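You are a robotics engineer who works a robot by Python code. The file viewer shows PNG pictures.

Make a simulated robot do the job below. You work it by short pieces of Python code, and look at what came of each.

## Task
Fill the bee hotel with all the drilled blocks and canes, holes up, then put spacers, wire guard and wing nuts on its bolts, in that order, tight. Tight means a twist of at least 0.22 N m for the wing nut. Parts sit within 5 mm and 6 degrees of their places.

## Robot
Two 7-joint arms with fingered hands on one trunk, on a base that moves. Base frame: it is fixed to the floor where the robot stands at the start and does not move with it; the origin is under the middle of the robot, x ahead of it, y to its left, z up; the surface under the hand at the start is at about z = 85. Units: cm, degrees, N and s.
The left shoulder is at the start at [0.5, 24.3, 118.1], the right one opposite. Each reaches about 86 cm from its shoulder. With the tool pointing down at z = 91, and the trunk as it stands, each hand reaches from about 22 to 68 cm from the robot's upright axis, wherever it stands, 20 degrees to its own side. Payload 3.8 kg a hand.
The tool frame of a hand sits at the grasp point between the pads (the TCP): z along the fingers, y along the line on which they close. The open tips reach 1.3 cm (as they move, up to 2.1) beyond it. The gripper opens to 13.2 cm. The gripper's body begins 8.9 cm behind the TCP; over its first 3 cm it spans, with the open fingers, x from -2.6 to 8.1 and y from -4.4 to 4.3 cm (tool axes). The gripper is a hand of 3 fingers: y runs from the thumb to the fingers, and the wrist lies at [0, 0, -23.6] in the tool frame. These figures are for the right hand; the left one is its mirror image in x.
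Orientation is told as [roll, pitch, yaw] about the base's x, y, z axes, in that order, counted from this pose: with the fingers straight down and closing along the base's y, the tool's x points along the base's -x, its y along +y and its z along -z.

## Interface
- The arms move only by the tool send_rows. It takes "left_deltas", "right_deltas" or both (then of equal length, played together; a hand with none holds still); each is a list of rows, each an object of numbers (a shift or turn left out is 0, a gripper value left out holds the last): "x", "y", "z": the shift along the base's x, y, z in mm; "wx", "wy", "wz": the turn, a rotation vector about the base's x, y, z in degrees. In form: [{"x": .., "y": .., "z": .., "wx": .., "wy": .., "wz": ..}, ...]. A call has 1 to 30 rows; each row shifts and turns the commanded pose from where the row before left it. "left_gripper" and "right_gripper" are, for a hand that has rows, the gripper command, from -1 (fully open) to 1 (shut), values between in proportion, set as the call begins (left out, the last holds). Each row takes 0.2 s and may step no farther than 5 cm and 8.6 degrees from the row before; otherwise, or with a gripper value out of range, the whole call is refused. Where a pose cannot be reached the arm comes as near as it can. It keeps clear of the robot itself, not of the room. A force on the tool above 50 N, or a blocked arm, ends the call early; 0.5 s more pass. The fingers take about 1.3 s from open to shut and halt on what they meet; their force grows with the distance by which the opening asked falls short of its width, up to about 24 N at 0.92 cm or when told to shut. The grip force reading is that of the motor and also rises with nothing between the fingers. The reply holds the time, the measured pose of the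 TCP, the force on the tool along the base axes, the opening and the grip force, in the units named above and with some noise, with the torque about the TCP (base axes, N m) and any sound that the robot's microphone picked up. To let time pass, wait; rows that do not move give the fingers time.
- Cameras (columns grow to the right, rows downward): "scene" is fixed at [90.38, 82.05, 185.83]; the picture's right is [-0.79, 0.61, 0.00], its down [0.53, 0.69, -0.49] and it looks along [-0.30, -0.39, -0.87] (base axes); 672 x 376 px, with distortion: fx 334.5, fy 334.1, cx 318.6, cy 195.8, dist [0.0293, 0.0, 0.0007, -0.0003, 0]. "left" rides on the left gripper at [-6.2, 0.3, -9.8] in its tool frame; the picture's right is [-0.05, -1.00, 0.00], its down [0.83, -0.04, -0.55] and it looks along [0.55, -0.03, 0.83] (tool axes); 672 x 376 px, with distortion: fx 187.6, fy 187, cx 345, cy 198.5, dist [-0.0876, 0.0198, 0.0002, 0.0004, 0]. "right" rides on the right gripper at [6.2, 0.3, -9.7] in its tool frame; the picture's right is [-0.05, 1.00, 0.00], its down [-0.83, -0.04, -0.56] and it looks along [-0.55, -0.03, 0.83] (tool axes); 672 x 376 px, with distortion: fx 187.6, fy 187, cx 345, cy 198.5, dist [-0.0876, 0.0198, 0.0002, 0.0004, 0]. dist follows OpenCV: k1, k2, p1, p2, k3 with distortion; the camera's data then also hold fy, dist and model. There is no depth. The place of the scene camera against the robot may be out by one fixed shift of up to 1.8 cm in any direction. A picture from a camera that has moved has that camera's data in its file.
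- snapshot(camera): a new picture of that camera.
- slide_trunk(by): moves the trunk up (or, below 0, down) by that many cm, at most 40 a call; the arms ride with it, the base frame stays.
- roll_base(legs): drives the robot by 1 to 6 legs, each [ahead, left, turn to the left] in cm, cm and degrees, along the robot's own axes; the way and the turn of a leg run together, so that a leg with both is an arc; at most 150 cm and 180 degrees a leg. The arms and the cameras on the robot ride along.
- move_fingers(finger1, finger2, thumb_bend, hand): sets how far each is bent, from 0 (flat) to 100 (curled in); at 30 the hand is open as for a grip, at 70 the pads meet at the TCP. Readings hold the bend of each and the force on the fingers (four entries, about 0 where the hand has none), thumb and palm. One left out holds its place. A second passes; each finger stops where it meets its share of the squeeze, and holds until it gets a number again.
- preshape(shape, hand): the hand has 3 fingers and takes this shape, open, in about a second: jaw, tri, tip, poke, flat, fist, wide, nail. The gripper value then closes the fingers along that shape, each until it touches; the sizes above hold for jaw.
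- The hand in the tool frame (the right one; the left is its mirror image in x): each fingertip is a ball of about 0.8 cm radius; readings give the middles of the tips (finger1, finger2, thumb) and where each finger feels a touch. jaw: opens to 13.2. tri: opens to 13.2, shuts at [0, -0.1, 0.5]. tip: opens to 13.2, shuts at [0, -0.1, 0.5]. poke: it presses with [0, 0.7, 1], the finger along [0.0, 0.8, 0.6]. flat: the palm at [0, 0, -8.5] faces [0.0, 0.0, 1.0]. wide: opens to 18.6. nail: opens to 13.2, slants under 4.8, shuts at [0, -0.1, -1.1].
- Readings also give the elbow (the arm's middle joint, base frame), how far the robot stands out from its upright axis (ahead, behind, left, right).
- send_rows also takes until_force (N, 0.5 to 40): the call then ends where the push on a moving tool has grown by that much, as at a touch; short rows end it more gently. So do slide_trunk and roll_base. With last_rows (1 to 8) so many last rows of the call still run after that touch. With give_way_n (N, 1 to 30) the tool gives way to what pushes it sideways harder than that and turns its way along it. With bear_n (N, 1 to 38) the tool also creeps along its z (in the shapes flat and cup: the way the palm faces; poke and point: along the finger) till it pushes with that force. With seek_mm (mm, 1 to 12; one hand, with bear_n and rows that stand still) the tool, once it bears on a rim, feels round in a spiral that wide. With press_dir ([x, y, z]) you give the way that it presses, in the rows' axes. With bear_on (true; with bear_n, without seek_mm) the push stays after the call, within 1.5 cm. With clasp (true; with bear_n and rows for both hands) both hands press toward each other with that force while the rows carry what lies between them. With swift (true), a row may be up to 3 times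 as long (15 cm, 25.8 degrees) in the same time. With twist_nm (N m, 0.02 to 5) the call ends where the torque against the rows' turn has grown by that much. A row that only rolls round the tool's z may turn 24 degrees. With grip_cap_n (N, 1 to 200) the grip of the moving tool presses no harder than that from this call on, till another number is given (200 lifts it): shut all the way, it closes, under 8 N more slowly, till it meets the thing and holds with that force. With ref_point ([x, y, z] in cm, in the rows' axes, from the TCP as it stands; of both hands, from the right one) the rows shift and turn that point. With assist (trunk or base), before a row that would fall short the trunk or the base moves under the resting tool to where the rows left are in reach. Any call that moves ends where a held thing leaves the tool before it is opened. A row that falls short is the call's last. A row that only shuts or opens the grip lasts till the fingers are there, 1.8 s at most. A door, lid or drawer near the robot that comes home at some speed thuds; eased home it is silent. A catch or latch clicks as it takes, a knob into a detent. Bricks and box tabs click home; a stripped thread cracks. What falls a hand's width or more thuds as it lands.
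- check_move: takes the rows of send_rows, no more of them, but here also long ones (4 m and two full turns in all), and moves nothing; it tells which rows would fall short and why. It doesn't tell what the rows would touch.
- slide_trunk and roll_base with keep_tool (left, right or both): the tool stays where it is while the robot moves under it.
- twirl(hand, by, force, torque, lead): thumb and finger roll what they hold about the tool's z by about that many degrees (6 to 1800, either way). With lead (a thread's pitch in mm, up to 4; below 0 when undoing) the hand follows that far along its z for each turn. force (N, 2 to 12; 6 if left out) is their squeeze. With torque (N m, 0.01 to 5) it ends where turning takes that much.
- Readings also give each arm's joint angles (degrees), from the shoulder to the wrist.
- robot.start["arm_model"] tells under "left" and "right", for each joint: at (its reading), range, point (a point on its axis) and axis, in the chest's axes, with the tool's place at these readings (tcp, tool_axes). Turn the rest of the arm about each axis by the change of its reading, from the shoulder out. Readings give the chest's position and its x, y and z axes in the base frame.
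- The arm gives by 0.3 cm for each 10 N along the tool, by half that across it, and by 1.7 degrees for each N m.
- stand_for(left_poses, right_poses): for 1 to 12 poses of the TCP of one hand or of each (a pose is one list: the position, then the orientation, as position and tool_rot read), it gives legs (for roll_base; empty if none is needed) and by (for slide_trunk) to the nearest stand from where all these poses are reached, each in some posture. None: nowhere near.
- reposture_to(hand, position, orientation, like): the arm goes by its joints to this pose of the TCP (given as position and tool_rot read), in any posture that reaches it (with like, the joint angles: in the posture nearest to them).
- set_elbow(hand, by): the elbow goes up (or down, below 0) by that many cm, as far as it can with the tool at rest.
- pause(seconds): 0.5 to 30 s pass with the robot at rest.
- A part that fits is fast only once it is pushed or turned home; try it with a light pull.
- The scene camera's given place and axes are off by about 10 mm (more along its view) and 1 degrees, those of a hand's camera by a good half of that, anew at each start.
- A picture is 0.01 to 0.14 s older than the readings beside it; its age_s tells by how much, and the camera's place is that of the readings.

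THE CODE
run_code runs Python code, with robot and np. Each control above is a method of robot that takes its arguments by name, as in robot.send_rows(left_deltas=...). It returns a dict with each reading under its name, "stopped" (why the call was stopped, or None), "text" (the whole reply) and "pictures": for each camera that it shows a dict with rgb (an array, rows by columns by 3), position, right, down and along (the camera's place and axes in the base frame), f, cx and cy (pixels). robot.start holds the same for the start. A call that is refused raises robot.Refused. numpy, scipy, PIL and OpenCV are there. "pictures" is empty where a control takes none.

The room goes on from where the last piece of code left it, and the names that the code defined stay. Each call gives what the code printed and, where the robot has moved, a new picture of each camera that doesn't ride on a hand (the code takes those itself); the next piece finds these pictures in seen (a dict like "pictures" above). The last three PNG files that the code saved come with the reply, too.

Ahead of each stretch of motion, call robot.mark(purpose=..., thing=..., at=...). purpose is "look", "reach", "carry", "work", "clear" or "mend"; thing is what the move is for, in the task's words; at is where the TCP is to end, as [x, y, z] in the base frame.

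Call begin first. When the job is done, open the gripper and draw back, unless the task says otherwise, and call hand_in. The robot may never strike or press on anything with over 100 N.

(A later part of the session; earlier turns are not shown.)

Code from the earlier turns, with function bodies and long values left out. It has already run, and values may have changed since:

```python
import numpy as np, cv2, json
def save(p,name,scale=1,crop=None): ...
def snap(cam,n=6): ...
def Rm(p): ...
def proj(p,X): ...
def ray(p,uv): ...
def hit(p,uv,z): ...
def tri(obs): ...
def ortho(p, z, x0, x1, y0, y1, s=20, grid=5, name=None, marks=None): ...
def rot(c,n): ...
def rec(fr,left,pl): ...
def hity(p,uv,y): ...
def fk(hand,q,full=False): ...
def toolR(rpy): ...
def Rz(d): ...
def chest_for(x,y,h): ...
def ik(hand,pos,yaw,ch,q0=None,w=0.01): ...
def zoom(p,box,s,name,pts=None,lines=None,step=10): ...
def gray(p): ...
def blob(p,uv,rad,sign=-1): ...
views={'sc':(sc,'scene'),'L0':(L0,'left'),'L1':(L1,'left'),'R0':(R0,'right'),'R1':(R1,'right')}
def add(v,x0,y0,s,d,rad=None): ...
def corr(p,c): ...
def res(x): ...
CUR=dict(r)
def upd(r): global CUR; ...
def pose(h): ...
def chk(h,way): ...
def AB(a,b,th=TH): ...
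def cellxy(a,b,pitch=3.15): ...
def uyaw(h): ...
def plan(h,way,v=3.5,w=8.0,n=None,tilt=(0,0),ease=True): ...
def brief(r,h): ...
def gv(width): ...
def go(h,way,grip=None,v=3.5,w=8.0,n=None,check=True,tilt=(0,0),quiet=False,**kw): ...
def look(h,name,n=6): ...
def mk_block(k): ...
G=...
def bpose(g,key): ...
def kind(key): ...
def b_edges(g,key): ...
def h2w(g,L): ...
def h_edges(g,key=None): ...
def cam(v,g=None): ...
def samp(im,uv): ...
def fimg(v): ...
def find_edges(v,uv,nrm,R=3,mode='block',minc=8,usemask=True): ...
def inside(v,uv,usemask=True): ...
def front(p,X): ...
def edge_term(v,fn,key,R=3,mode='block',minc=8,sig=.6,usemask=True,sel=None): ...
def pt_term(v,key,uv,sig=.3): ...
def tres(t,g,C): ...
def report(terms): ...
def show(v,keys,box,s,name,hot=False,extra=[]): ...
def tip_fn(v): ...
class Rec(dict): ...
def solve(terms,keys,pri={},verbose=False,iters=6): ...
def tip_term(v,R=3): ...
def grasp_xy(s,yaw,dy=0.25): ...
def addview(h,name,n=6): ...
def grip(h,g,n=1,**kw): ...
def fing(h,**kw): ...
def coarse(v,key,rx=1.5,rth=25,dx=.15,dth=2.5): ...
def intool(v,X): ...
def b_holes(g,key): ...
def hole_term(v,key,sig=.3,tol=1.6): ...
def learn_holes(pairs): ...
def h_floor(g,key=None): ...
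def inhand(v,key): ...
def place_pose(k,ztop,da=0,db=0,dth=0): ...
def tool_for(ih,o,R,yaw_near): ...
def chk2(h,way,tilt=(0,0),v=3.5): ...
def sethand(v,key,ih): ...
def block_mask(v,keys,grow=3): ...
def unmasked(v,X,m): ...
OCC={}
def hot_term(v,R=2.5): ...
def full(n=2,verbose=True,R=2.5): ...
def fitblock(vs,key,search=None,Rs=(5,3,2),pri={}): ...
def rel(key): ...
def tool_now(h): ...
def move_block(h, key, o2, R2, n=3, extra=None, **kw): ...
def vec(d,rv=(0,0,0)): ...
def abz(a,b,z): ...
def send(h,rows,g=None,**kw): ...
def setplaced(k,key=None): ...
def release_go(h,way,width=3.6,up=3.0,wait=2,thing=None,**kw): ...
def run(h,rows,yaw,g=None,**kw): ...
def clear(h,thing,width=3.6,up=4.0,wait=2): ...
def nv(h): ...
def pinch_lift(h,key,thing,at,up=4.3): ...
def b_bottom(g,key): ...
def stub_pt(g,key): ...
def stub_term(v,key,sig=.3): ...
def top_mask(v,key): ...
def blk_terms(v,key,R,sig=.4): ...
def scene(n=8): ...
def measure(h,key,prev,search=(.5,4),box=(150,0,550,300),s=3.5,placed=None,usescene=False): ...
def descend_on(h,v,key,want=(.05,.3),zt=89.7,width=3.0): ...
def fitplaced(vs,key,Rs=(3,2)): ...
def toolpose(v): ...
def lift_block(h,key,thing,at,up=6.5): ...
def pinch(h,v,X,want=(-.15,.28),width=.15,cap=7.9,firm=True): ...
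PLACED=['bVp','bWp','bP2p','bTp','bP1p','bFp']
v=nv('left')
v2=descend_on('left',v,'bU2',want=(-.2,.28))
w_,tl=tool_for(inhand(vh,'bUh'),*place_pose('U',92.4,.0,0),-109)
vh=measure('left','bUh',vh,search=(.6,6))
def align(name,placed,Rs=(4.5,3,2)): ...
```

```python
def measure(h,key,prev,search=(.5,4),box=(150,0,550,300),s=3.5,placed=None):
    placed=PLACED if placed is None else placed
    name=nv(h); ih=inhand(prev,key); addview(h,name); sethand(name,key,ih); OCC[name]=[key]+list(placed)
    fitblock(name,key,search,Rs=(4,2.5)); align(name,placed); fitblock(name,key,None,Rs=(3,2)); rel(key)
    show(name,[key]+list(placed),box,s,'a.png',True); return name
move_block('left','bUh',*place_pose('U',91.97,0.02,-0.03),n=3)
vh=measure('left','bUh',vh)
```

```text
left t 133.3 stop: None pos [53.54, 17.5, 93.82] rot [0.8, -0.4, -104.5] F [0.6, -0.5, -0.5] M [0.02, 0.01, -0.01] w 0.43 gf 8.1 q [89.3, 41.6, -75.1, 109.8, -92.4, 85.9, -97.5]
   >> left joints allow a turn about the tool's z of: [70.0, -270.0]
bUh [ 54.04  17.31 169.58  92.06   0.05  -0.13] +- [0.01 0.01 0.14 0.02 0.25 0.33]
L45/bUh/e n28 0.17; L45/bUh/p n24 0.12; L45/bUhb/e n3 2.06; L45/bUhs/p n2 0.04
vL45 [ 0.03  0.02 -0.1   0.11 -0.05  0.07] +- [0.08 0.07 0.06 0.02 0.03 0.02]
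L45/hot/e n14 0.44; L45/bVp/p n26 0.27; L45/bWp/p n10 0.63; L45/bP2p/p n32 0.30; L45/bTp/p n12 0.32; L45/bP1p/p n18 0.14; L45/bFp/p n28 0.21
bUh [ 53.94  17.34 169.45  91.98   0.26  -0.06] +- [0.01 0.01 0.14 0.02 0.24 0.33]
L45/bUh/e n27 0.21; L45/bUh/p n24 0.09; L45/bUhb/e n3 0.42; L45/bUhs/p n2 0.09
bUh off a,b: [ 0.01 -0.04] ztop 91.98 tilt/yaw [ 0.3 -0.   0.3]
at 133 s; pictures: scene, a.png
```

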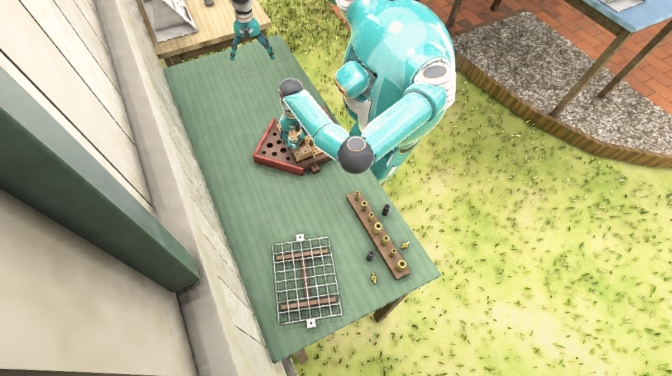

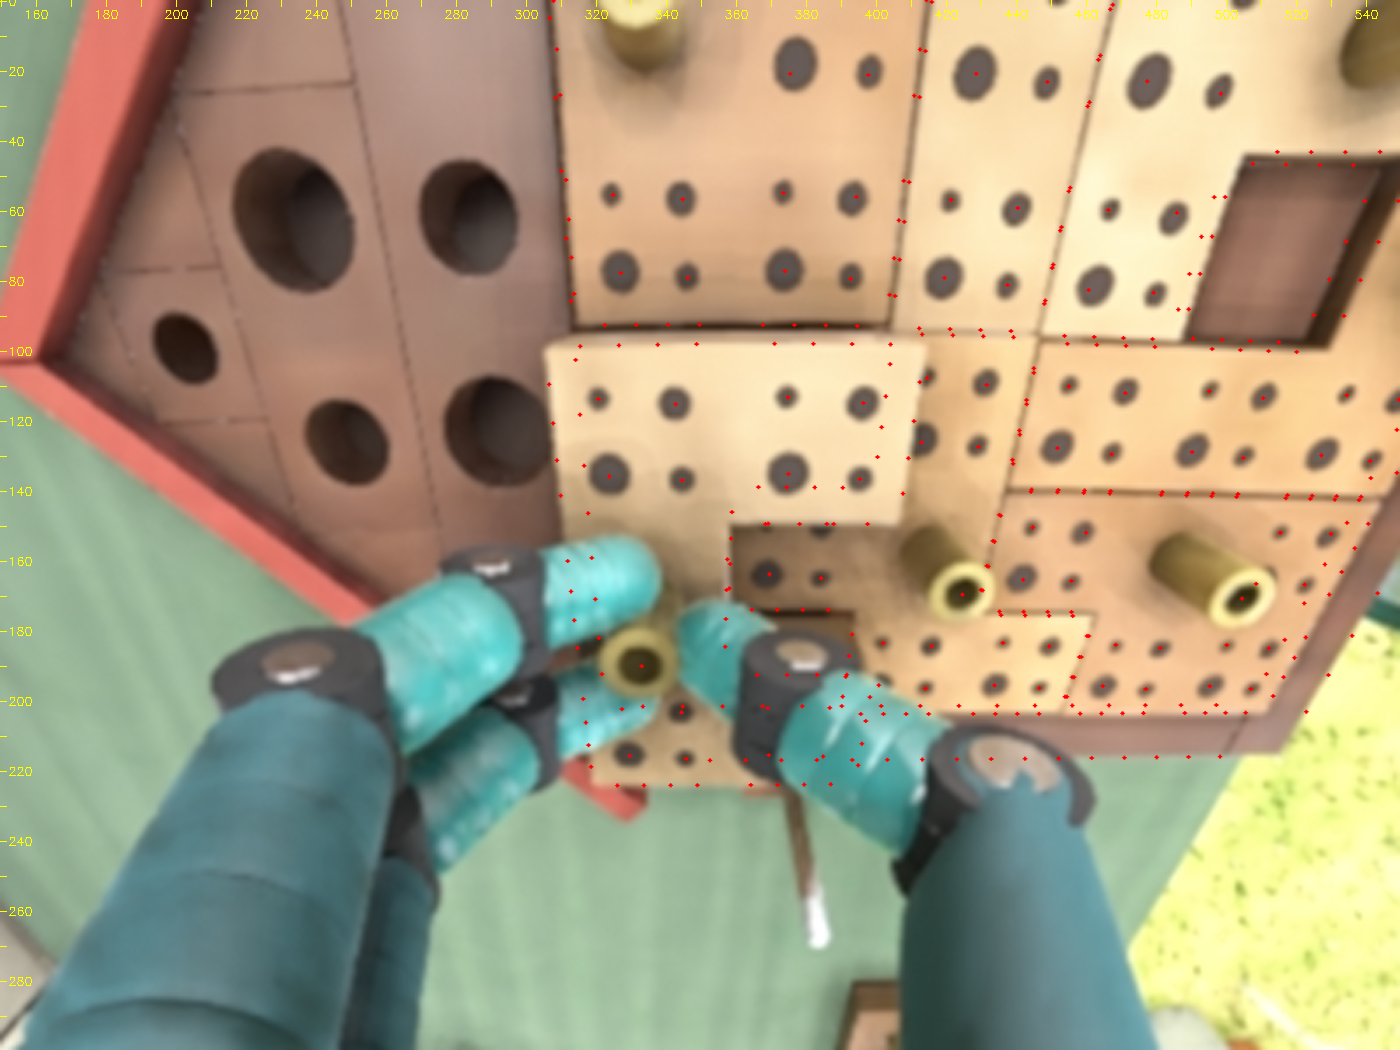

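```python
rows=[vec(abz(0,0,-.15),(0,0,-.3)),vec(abz(0,0,-.25)),vec(abz(-.05,0,-.15)),vec(abz(0,0,-.3)),vec(abz(0,0,-.4)),vec(abz(0,0,-.45)),vec(abz(0,0,-.45))]+[vec(abz(0,0,-.35))]*3
send('left',rows,until_force=2.5)
vh=measure('left','bUh',vh)
```

```text
left t 136.0 stop: stopped in row 10 (left hand): the force on the tool changed by as much as was asked; the commanded pose now lies on the row's line, as far along as the tool got pos [53.53, 17.51, 90.71] rot [0.8, -0.4, -104.4] F [-0.7, 1.0, 0.4] M [-0.01, 0.0, 0.01] w 0.44 gf 7.8 q [86.6, 40.5, -77.2, 109.3, -95.9, 83.8, -97.5]
   >> left joints allow a turn about the tool's z of: [70.0, -280.0]
   >> stopped in row 10 (left hand): the force on the tool changed by as much as was asked; the commanded pose now lies on the row's line, as far along as the tool got
bUh [ 54.05  17.47 169.35  88.99  -0.16  -0.71] +- [0.01 0.01 0.14 0.02 0.25 0.33]
L46/bUh/e n28 0.16; L46/bUh/p n24 0.06; L46/bUhb/e n2 1.76; L46/bUhs/p n2 0.10
vL46 [ 0.01 -0.08 -0.02  0.1  -0.09 -0.08] +- [0.08 0.07 0.06 0.02 0.02 0.02]
L46/hot/e n12 0.68; L46/bVp/p n22 0.22; L46/bWp/p n4 0.75; L46/bP2p/p n32 0.28; L46/bTp/p n8 0.29; L46/bP1p/p n16 0.15; L46/bFp/p n18 0.20
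bUh [ 53.91  17.38 169.37  89.    -0.2   -0.64] +- [0.01 0.01 0.14 0.02 0.24 0.33]
L46/bUh/e n28 0.17; L46/bUh/p n24 0.05; L46/bUhb/e n2 0.86; L46/bUhs/p n2 0.08
bUh off a,b: [-0.03 -0.01] ztop 89.00 tilt/yaw [-0.1 -0.7  0.2]
at 136 s; pictures: scene, a.png
```

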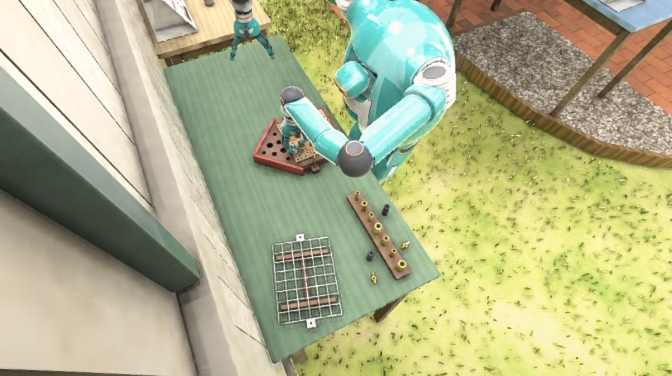

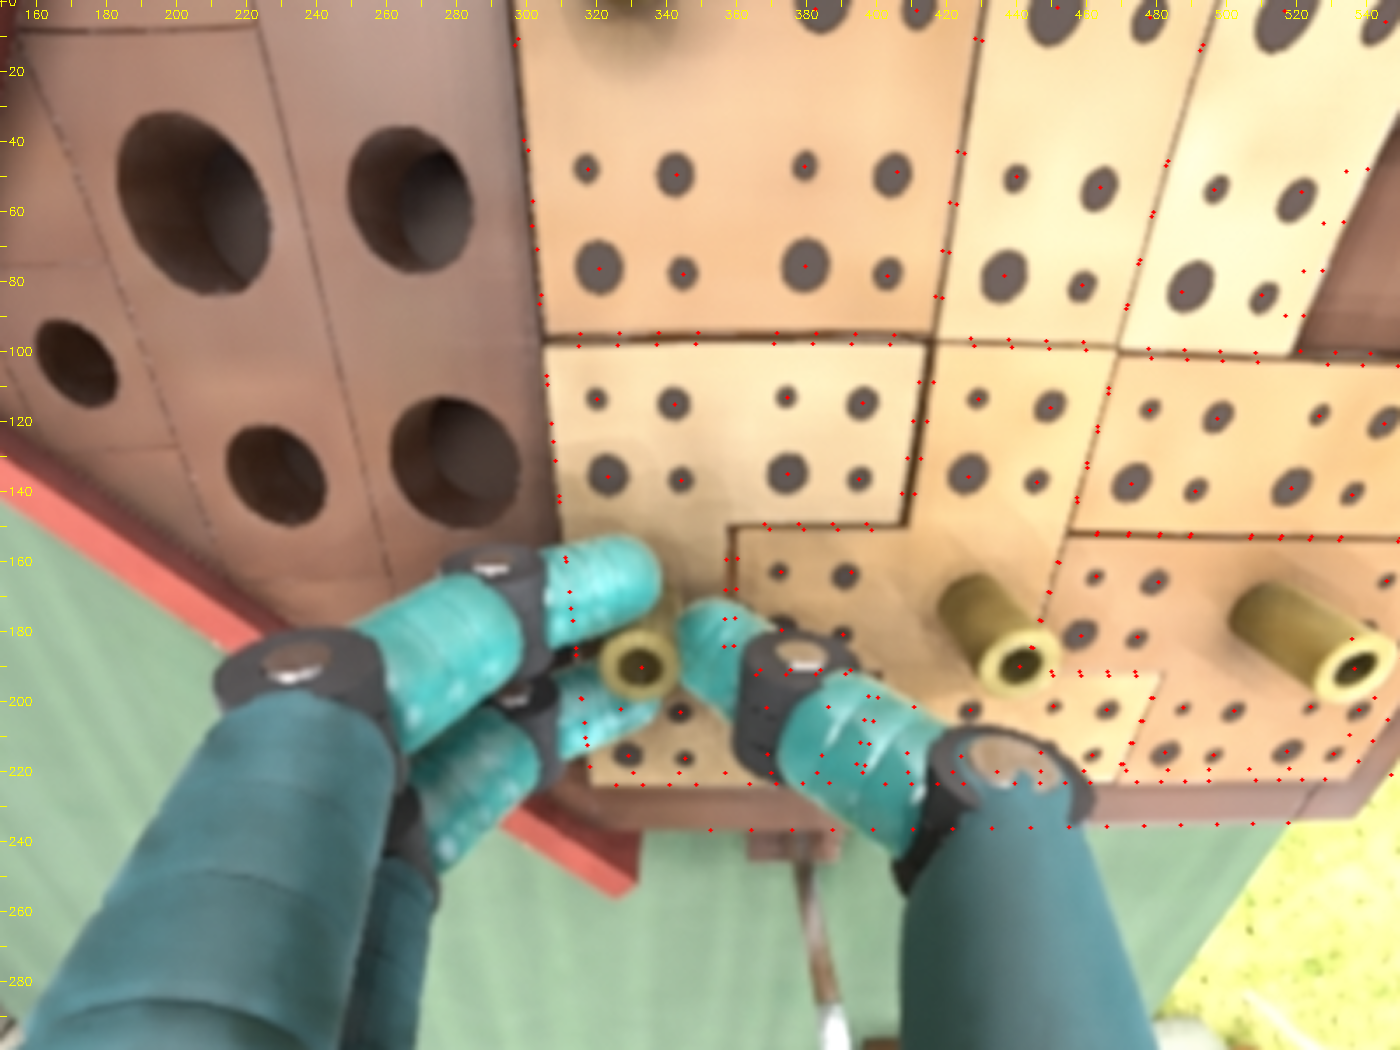

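```python
setplaced('U'); PLACED=['bVp','bWp','bP2p','bTp','bP1p','bFp','bUp']
ANG=np.linspace(0,2*np.pi,24,endpoint=False); CN=np.stack([np.cos(ANG),np.sin(ANG),0*ANG],1); CT=np.stack([-np.sin(ANG),np.cos(ANG),0*ANG],1)
def circ(g,key):
    q=g[key]; return q[:3]+CN*q[3],CT,CN
def circ_in(g,key):
    q=g[key]; return q[:3]+CN*q[4],CT,CN
for v_ in ['L32','L33','L34','L38','L39','L40']: align(v_,OCC[v_][1:]) if False else None
GV=['L22','L23','L24','L27','L28','L32','L33','L34','L38','L39','L40','L44','L45','L46','R1','R0']
for i,r_ in enumerate([.7,1.15,.92,.7,.92,1.15,.7]):
    k='g%d'%i; G[k]=np.r_[G['pg%d'%i][:2],88.41,r_]
    for R in (4,2.5):
        tt=[edge_term(v_,circ,k,R,'dark',12,.5) for v_ in GV]
        solve(tt,[k],{k:(G[k].copy(),np.array([1,1,.03,1]))})
    print(k,G[k].round(2),'ab',(Rz(G['hot'][2]).T@(G[k][:3]-[*G['hot'][:2],0]))[:2].round(2),sum(len(t['m']) for t in tt))
CV=['L19','L20','L21','L29','L30','L31','R1','L1','L26','L25']
for i,r_ in enumerate([.6,.82,.6,1.05,.82,.6,1.05]):
    k='c%d'%i; G[k]=np.r_[G['pc%d'%i][:2],91.05,r_,r_*.58]
    for R in (4,2.5,2):
        tt=[edge_term(v_,circ,k,R,'bright',8,.6) for v_ in CV]+[edge_term(v_,circ_in,k,R,'dark',15,.6) for v_ in CV]
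        solve(tt,[k])
    print(k,G[k].round(2),sum(len(t['m']) for t in tt))
show('L46',[],(150,0,320,170),7,'a.png',False,np.vstack([circ(G,'g%d'%i)[0] for i in range(7)]+[circ(G,'g%d'%i)[0]-[0,0,2.2] for i in (1,2,5)]))
show('L19',[],(170,80,440,260),5,'b.png',False,np.vstack([circ(G,'c%d'%i)[0][::2] for i in range(7)]+[circ(G,'c%d'%i)[0][::2]-[0,0,4] for i in range(7)]));
```

```text
g0 [57.73 18.19 88.39  0.72] ab [11.57  6.3 ] 196
g1 [56.95 14.08 88.4   1.23] ab [11.57  2.11] 361
g2 [56.17  9.94 88.39  0.99] ab [11.58 -2.09] 302
g3 [55.39  5.83 88.39  0.72] ab [11.58 -6.28] 204
g4 [60.51 13.5  88.39  0.99] ab [15.18  2.22] 365
g5 [59.68  9.18 88.4   1.24] ab [15.17 -2.18] 344
g6 [63.27 10.74 88.36  0.74] ab [18.4   0.02] 350
c0 [47.78 45.1  91.07  0.71  0.39] 281
c1 [48.63 49.53 91.06  0.97  0.54] 339
c2 [49.49 53.96 91.05  0.72  0.38] 378
c3 [50.4  58.3  91.06  1.22  0.68] 336
c4 [51.21 62.76 91.04  0.99  0.51] 224
c5 [52.   67.29 91.04  0.77  0.31] 153
c6 [52.86 71.71 91.05  1.26  0.66] 188
at 136 s; pictures: a.png, b.png
```

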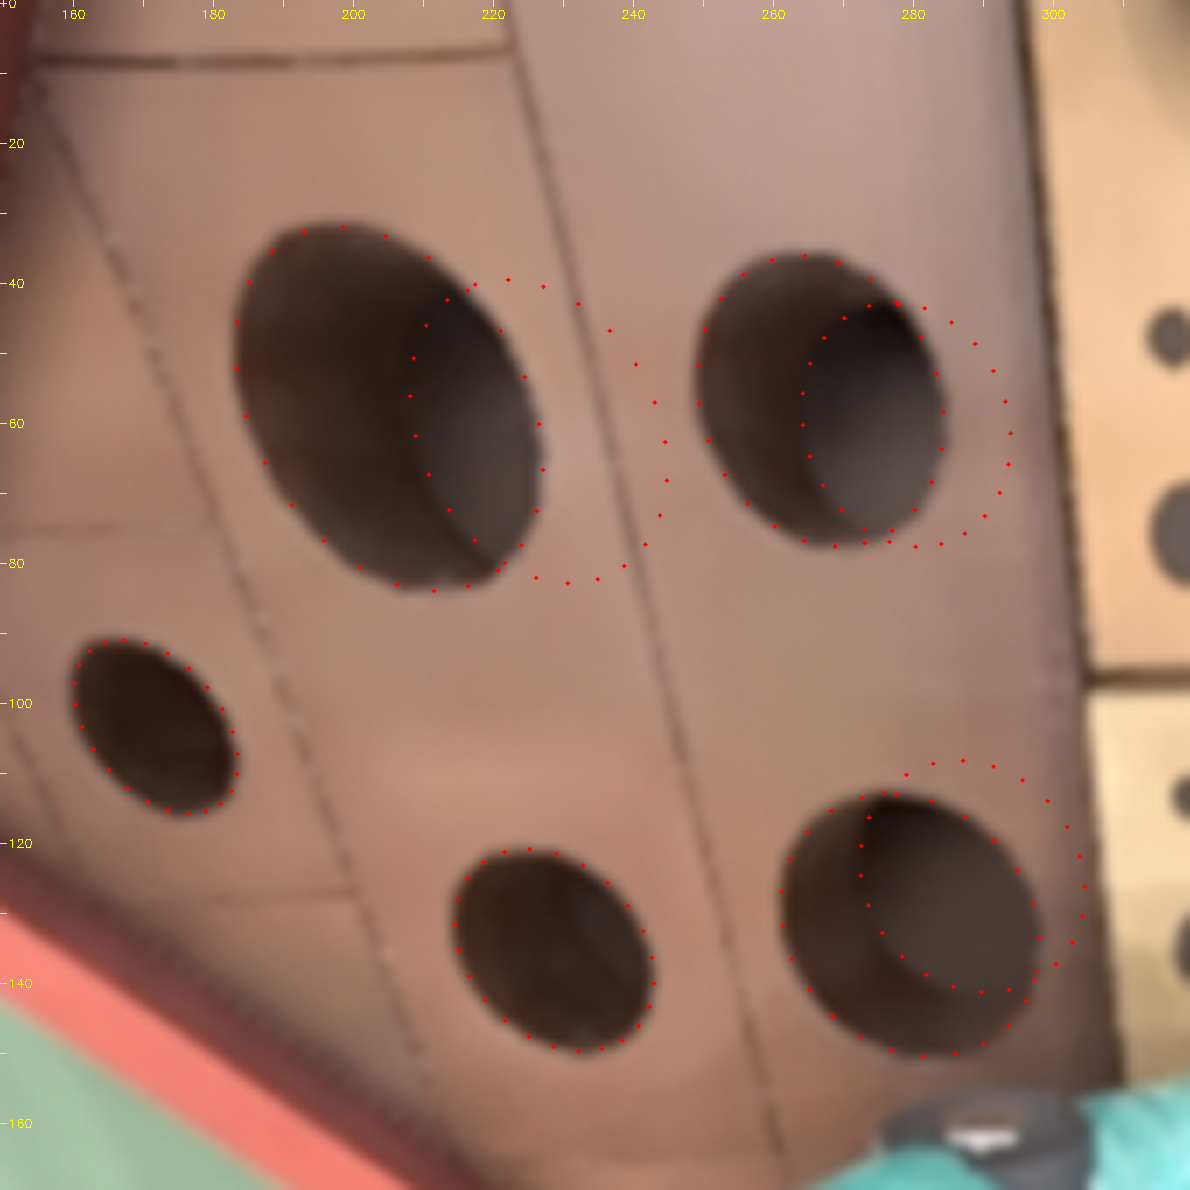

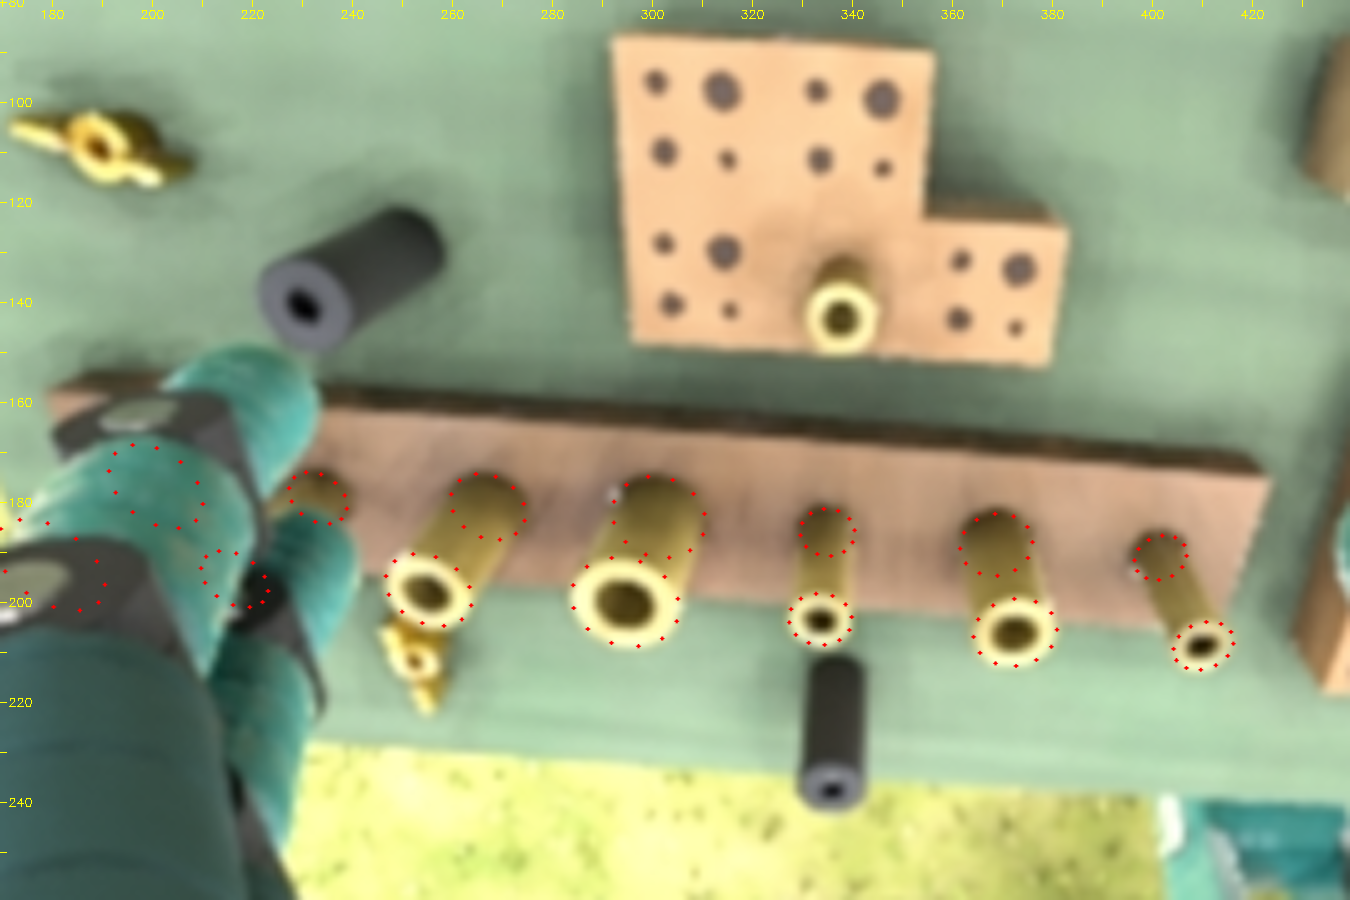

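```python
def ray_tool(v,uv,x):
    p=cam(v); P_,T=toolpose(v); o=(p['position']-P_)@T; d=ray(p,np.array(uv,float))@T; return o+d*(x-o[0])/d[0]
for nm,uv,x in [('f1 dist',(290,162),-2.15),('f1 mid',(235,188.5),-2.3),('th dist',(378.5,187),-1.0),('th mid',(439.5,217.7),-1.15)]: print(nm,ray_tool('L46',uv,x).round(2))
print(views['L46'][0]['tips'])
for nm,uv,x in [('f1 dist',(150+330/3,482/3),-2.15),('f1 mid',(150+153/3,578/3),-2.3),('th dist',(150+765/3,568/3),-1.0),('th mid',(150+935/3,675/3),-1.15)]: print(nm,ray_tool('L24',uv,x).round(2))
print(views['L24'][0]['tips'])
# roof top height
print(tri([(cam('L38'),np.array([150+1080/3.5,105/3.5])),(cam('L40'),np.array([150+1197/3.5,81/3.5])),(cam('L24'),np.array([150+962/3,512/3]))]))
print(tri([(cam('L38'),np.array([150+1393/3.5,750/3.5])),(cam('L44'),np.array([150+15/3.5,365/3.5])),(cam('R1'),np.array([314,212.8]))]))
```

```text
f1 dist [-2.15  2.4  -1.35]
f1 mid [-2.3   3.73 -4.35]
th dist [-1.   -2.25 -1.48]
th mid [-1.15 -4.47 -4.15]
[[-1.17  0.81  0.54]
 [ 1.15  0.74  0.57]
 [ 0.05 -1.01  0.24]]
f1 dist [-2.15  3.95 -1.32]
f1 mid [-2.3   4.82 -4.73]
th dist [-1.   -3.69 -1.6 ]
th mid [-1.15 -5.26 -4.59]
[[-1.12  2.59  0.5 ]
 [ 1.18  2.55  0.49]
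 [ 0.01 -2.68  0.35]]
(array([56.3565473 , 25.61547758, 89.79968857]), [array([-1.1, -0.2]), array([-0.5, -2. ]), array([ 1.6, -0.9])])
(array([67.2882619 ,  9.9534819 , 89.23817545]), [array([-0.1,  0.2]), array([-0.1, -0.2]), array([ 0.2, -0. ])])
at 136 s; pictures: none, as the robot has not moved
```

```python
def fpts(yf,yt,hand='left'):
    P=[];Rr=[]
    for x in (-1.2,1.2):
        a=np.array([x,yf,.52]); b=np.array([x,yf+1.5,-1.35]); c=np.array([x,yf+2.7,-4.4])
        for t in np.linspace(0,1,6): P.append(a+(b-a)*t); Rr.append(.8+.15*t)
        for t in np.linspace(0,1,6)[1:]: P.append(b+(c-b)*t); Rr.append(1.0)
    a=np.array([0,-yt,.35]); b=np.array([0,-yt-1.2,-1.5]); c=np.array([0,-yt-3.2,-4.3])
    for t in np.linspace(0,1,6): P.append(a+(b-a)*t); Rr.append(.82+.2*t)
    for t in np.linspace(0,1,6)[1:]: P.append(b+(c-b)*t); Rr.append(1.1)
    return np.array(P),np.array(Rr)
def contact_geom(r):
    s=np.sqrt((r+.75)**2-1.2**2); t=r+.75; half=(s+t)/2
    return half,half-s     # half gap of tip centres, offset of the centre in tool y
def clearance(xy,top,r,yaw,obst,extra=.65,depth=.9):
    half,off=contact_geom(r); T=toolR([0,0,yaw]); tcp=np.array([xy[0],xy[1],top-depth+.5])-T@[0,off,0]; best=9
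    for e in (0,extra):
        P,Rr=fpts(half+e,half+e); X=tcp+P@T.T
        for (ox,oy,oz,orad) in obst:
            dr=np.hypot(X[:,0]-ox,X[:,1]-oy)-orad; dz=X[:,2]-oz
            d=np.where((dr>0)&(dz>0),np.hypot(dr,dz),np.maximum(dr,dz))-Rr; best=min(best,d.min())
    return best
RAD=[.7,1.2,.95,.7,.95,1.2,.7]; CR=[.7,.95,.7,1.2,.95,.7,1.2]
stubs=[(*G[k][:2],91.4,.7) for k in PLACED]+[(*G['pbL'][:2],94,.3),(*G['pbR'][:2],94,.3)]
apex=np.array([67.0,10.0]); eL=np.array([56.2,25.4]); eR=h2w(G,[(Rz(G['hot'][2]).T@np.r_[eL-G['hot'][:2],0])*[1,-1,0]])[0,:2]
roof=[(*(apex+(e-apex)*t),89.5,.45) for e in (eL,eR) for t in np.linspace(0,1,40)]
import itertools, functools
yaws=np.arange(-100,160,10)
@functools.lru_cache(None)
def cl1(i,j):
    ob=stubs+roof if j<0 else [(*G['g%d'%j][:2],91.4,RAD[j])]
    return np.array([clearance(G['g%d'%i][:2],91.4,RAD[i],y,ob) for y in yaws])
res_=[]
for perm in itertools.permutations(range(7)):
    sc_=0; ys=[]; mn=9
    for n,i in enumerate(perm):
        c=np.min([cl1(i,-1)]+[cl1(i,j) for j in perm[:n]],0); s_=np.minimum(c,.45)-np.abs(yaws-79)*.0012; k=s_.argmax(); sc_+=s_[k]; ys.append((i,int(yaws[k]),round(float(c[k]),2))); mn=min(mn,c[k])
    res_.append((sc_+2*min(mn,.4),ys))
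res_.sort(key=lambda x:-x[0])
for r_ in res_[:8]: print(round(r_[0],2),r_[1])
for i in range(7): print(i,cl1(i,-1).round(1))
print([np.round(contact_geom(r),2) for r in (.7,.95,1.2)])
```

```text
3.62 [(0, 40, 0.68), (3, 120, 0.69), (6, 80, 0.53), (5, 80, 0.56), (2, 30, 0.57), (1, 90, 0.53), (4, -50, 0.55)]
3.62 [(0, 40, 0.68), (6, 80, 0.53), (3, 120, 0.69), (5, 80, 0.56), (2, 30, 0.57), (1, 90, 0.53), (4, -50, 0.55)]
3.62 [(0, 40, 0.68), (6, 80, 0.53), (5, 80, 0.56), (2, 30, 0.57), (1, 90, 0.53), (3, 120, 0.47), (4, -50, 0.55)]
3.62 [(0, 40, 0.68), (6, 80, 0.53), (5, 80, 0.56), (2, 30, 0.57), (3, 120, 0.47), (1, 90, 0.53), (4, -50, 0.55)]
3.62 [(0, 40, 0.68), (6, 80, 0.53), (5, 80, 0.56), (3, 120, 0.47), (2, 30, 0.57), (1, 90, 0.53), (4, -50, 0.55)]
3.62 [(3, 120, 0.69), (0, 40, 0.68), (6, 80, 0.53), (5, 80, 0.56), (2, 30, 0.57), (1, 90, 0.53), (4, -50, 0.55)]
3.62 [(3, 120, 0.69), (6, 80, 0.53), (0, 40, 0.68), (5, 80, 0.56), (2, 30, 0.57), (1, 90, 0.53), (4, -50, 0.55)]
3.62 [(3, 120, 0.69), (6, 80, 0.53), (5, 80, 0.56), (0, 40, 0.68), (2, 30, 0.57), (1, 90, 0.53), (4, -50, 0.55)]
0 [ 0.1 -0.2 -0.4 -0.3 -0.1  0.4  0.4  0.4  0.3  0.3  0.4  0.4  0.5  0.7  0.7  0.3 -0.1 -0.3 -0.3 -0.1  0.2 -0.  -0.2 -0.3 -0.2  0.2]
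1 [ 1.1  1.7  2.1  2.1  2.2  2.2  1.9  1.6  1.2  0.8  0.3 -0.2 -0.4 -0.3  0.  -0.1 -0.3 -0.3  0.   0.5  1.   1.4  1.7  2.   2.2  2.4]
2 [ 1.2  0.7  0.3 -0.  -0.   0.2  0.6  1.   1.6  2.1  2.5  2.5  2.3  2.   1.8  1.4  1.1  0.6  0.2 -0.1 -0.   0.2  0.3 -0.  -0.1  0.1]
3 [ 0.1  0.4  0.4  0.6  0.7  0.9  1.   1.1  0.8  0.7  0.5  0.2 -0.1 -0.3 -0.2 -0.   0.2 -0.1 -0.3 -0.3 -0.   0.3  0.7  0.7  0.5  0.4]
4 [0.4 0.4 0.4 0.4 0.5 0.5 0.4 0.4 0.4 0.4 0.5 0.6 0.8 1.  1.2 1.4 1.4 1.1 0.8 0.7 0.5 0.5 0.4 0.4 0.5 0.5]
5 [0.3 0.4 0.6 0.8 1.  1.3 1.6 1.3 0.9 0.7 0.5 0.4 0.4 0.4 0.4 0.4 0.5 0.6 0.8 1.  1.4 1.5 1.2 0.9 0.7 0.5]
6 [0.2 0.2 0.2 0.3 0.4 0.4 0.3 0.2 0.2 0.2 0.2 0.3 0.3 0.3 0.3 0.4 0.4 0.4 0.5 0.4 0.4 0.3 0.3 0.3 0.3 0.3]
[array([1.13, 0.32]), array([1.45, 0.25]), array([1.74, 0.21])]
at 136 s; pictures: none, as the robot has not moved
```

```python
for r_ in res_:
    if r_[1][0][0]==5: print(round(r_[0],2),r_[1]); break
for r_ in res_:
    if r_[1][0][0] in (1,2,4,5) and all(20<=y<=130 for _,y,_ in r_[1]): print(round(r_[0],2),r_[1]); break
clear('left','U-shaped drilled block',up=5)
c=G['c3']; t=grasp_xy(c,79,.2)
robot.mark(purpose='reach',thing='thick cane',at=[t[0],t[1],90.6])
go('left',[[55,25,99,-65],[54,48,98.5,45],[t[0],t[1],94.6,79]],grip=gv(4.2))
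v=nv('left'); addview('left',v); save(views[v][0],'b.png',2)
show(v,[],(200,0,500,376),3.5,'a.png',False,np.vstack([circ(G,'c%d'%i)[0][::2] for i in range(7)]));
```

```text
3.34 [(5, 80, 0.78), (0, 40, 0.68), (2, 30, 0.57), (1, 90, 0.53), (3, 120, 0.47), (6, 40, 0.34), (4, -50, 0.55)]
3.25 [(4, 80, 0.84), (0, 40, 0.68), (1, 120, 0.44), (3, 120, 0.69), (6, 110, 0.35), (5, 80, 0.56), (2, 120, 0.3)]
left t 138.1 stop: None pos [53.55, 17.66, 95.71] rot [0.9, -0.4, -104.5] F [-0.3, -0.2, -0.1] M [-0.01, 0.01, 0.01] w 3.61 gf 0.1 q [90.8, 42.4, -73.4, 110.2, -90.2, 87.6, -97.6]
   >> left joints allow a turn about the tool's z of: [70.0, -270.0]
left t 143.3 stop: None pos [50.48, 58.26, 94.86] rot [-0.2, 0.0, 78.7] F [0.0, -0.2, -0.9] M [0.0, 0.0, -0.03] w 4.17 gf 0.0 q [65.8, 115.0, -74.8, 128.1, -81.1, 66.2, 27.9]
   >> left joints allow a turn about the tool's z of: [200.0, -140.0]
at 143 s; pictures: scene, b.png, a.png
```

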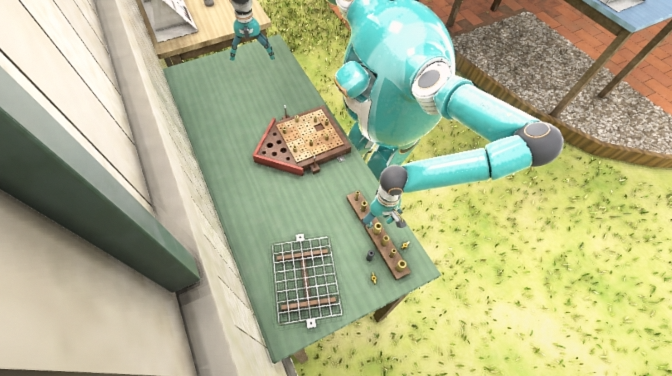

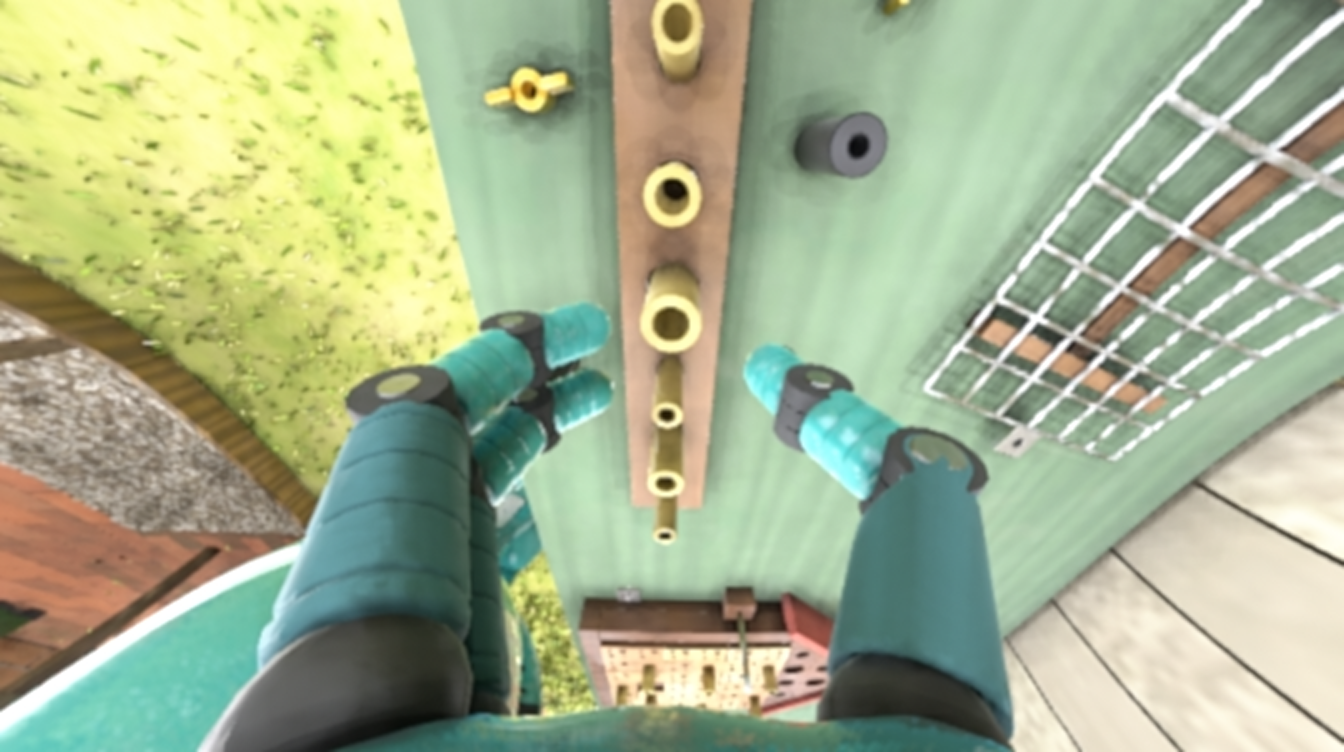

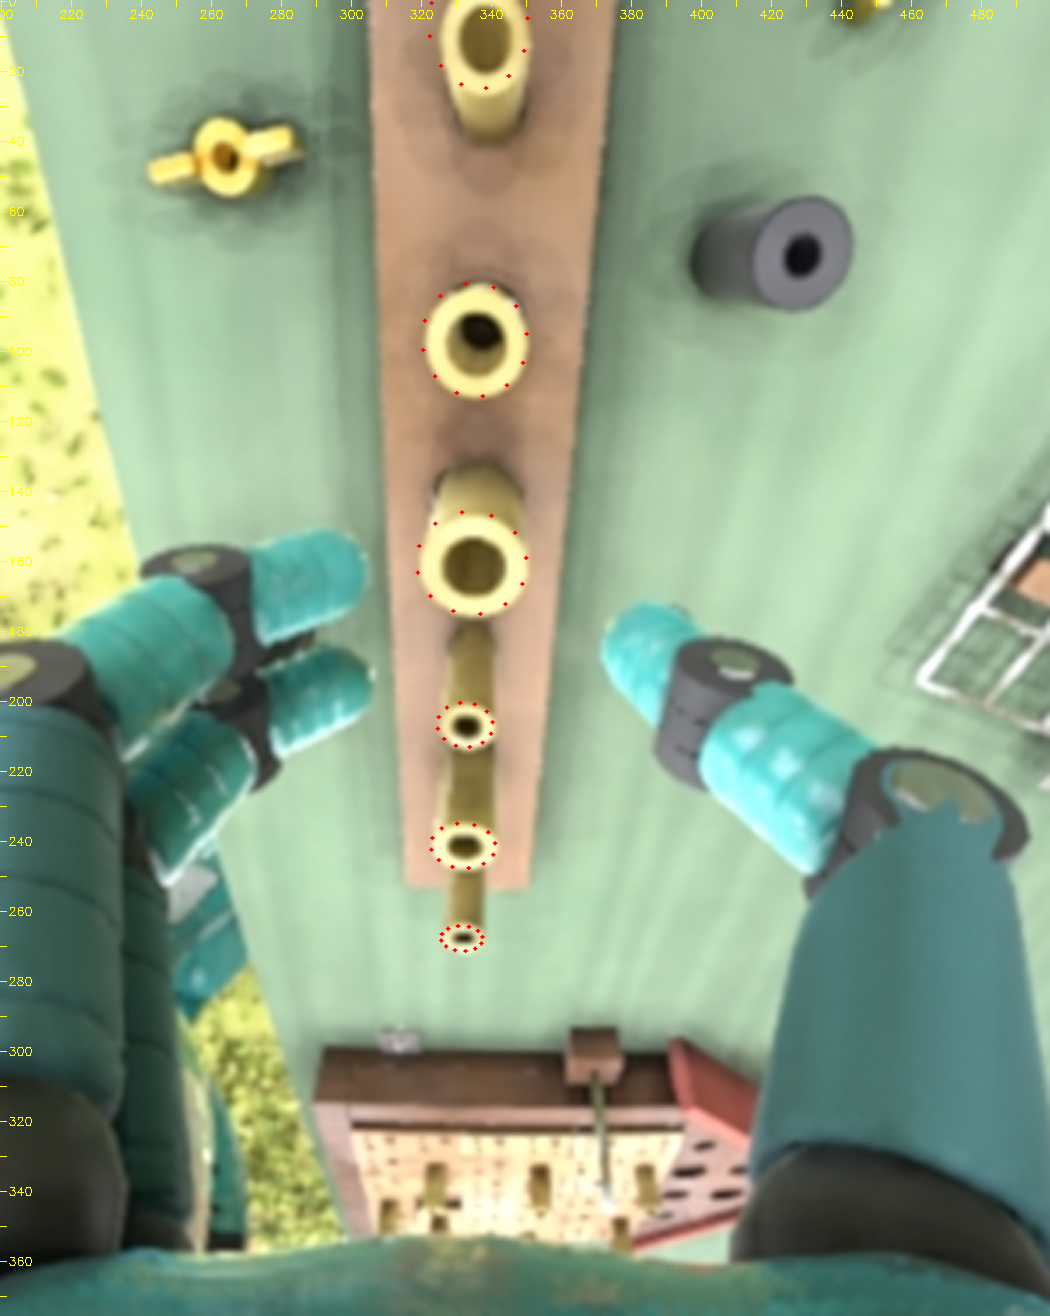

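```python
def fit_top(v,key,Rs=(5,3,2),mode_out='bright'):
    k2=key+'x'; G[k2]=G[key].copy()
    for R in Rs:
        tt=[edge_term(v,circ,k2,R,mode_out,8,.6),edge_term(v,circ_in,k2,R,'dark',15,.6)]
        solve(tt,[k2],{k2:(G[key].copy(),np.array([1,1,.01,.02,.03]))})
    return G[k2][:3]
def descend_to(h,v,X,zt,want,width):
    p,T=tool_now(h); s=intool(v,X); d=T@np.array([s[0]-want[0],s[1]-want[1],0]); d[2]=zt-p[2]
    f=np.array([.3,.35,.25,.1]); g=np.array([.5,.5,0,0])
    send(h,[vec([d[0]*b,d[1]*b,d[2]*a]) for a,b in zip(f,g)],gv(width))
    v2=nv(h); addview(h,v2); return v2
want=(-.17,.2)
X=fit_top(v,'c3'); print(intool(v,X))
v2=descend_to('left',v,X,90.6,want,3.6); X=fit_top(v2,'c3'); print(intool(v2,X))
show(v2,[],(250,100,420,260),6,'a.png',False,circ(G,'c3x')[0]);
```

```text
[-0.24303222  0.26567951  3.53179482]
left t 144.3 stop: None pos [50.64, 58.18, 90.3] rot [-0.2, 0.2, 78.6] F [0.1, 0.0, -0.1] M [0.0, -0.02, -0.04] w 3.37 gf 0.1 q [61.3, 111.2, -77.6, 127.2, -87.0, 60.5, 30.4]
   >> left joints allow a turn about the tool's z of: [200.0, -140.0]
[-0.19449631  0.20463933 -0.81193982]
at 144 s; pictures: scene, a.png
```

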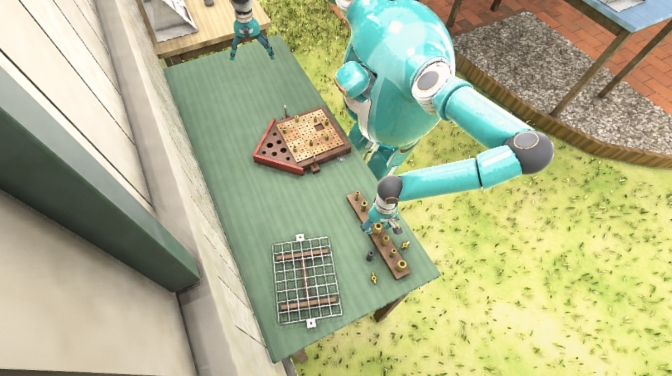

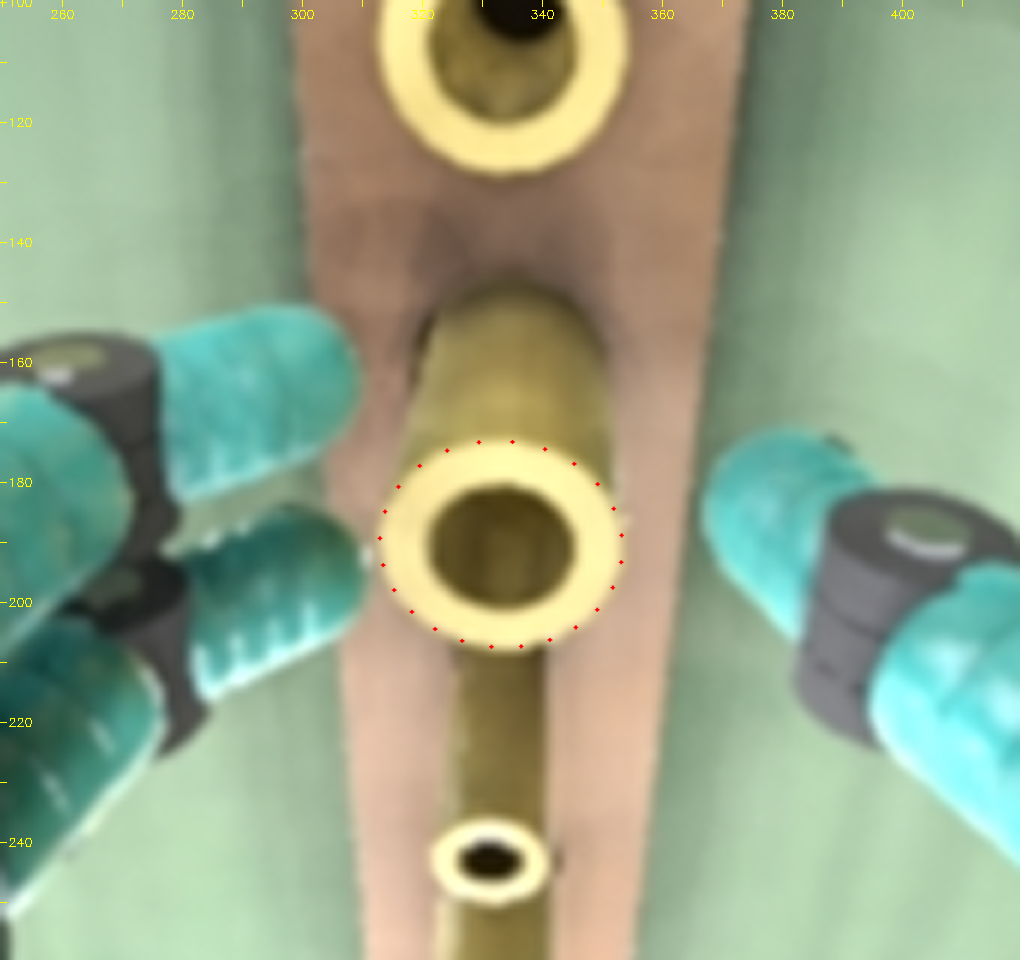

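```python
grip('left',1,grip_cap_n=7.9)
robot.mark(purpose='carry',thing='thick cane',at=[59.7,9.2,90.7])
send('left',[{}]+[vec([0,0,d]) for d in (.4,.7,1.2,1.8,1.9,1.2)],1,grip_cap_n=12); print(CUR['left_fingertips'],CUR['left_finger forces'])
vh=nv('left'); addview('left',vh); zoom(views[vh][0],(270,110,400,240),8,'a.png');
```

```text
left t 145.6 stop: None pos [50.65, 58.2, 90.34] rot [-0.2, 0.1, 78.6] F [-0.5, 0.0, 0.1] M [0.0, 0.0, -0.01] w 1.63 gf 8.0 q [61.3, 111.3, -77.6, 127.3, -87.0, 60.5, 30.4]
   >> left joints allow a turn about the tool's z of: [200.0, -140.0]
   tips [[-1.25, 1.47, 0.49], [1.23, 1.59, 0.55], [0.0, -1.63, 0.45]] ff [2.6, 2.9, 0.0, 0.0, 5.0, 0.1]
left t 147.5 stop: None pos [50.5, 58.24, 97.65] rot [-0.3, 0.1, 78.6] F [0.7, 0.4, 0.0] M [0.0, -0.02, -0.04] w 1.64 gf 11.6 q [72.7, 117.5, -75.9, 128.4, -77.5, 70.8, 26.3]
   >> left joints allow a turn about the tool's z of: [190.0, -140.0]
[[-1.25, 1.47, 0.49], [1.23, 1.59, 0.55], [0.03, -1.51, 0.28]] [4.9, 5.7, 0.0, 0.0, 9.9, 0.0]
at 148 s; pictures: scene, a.png
```

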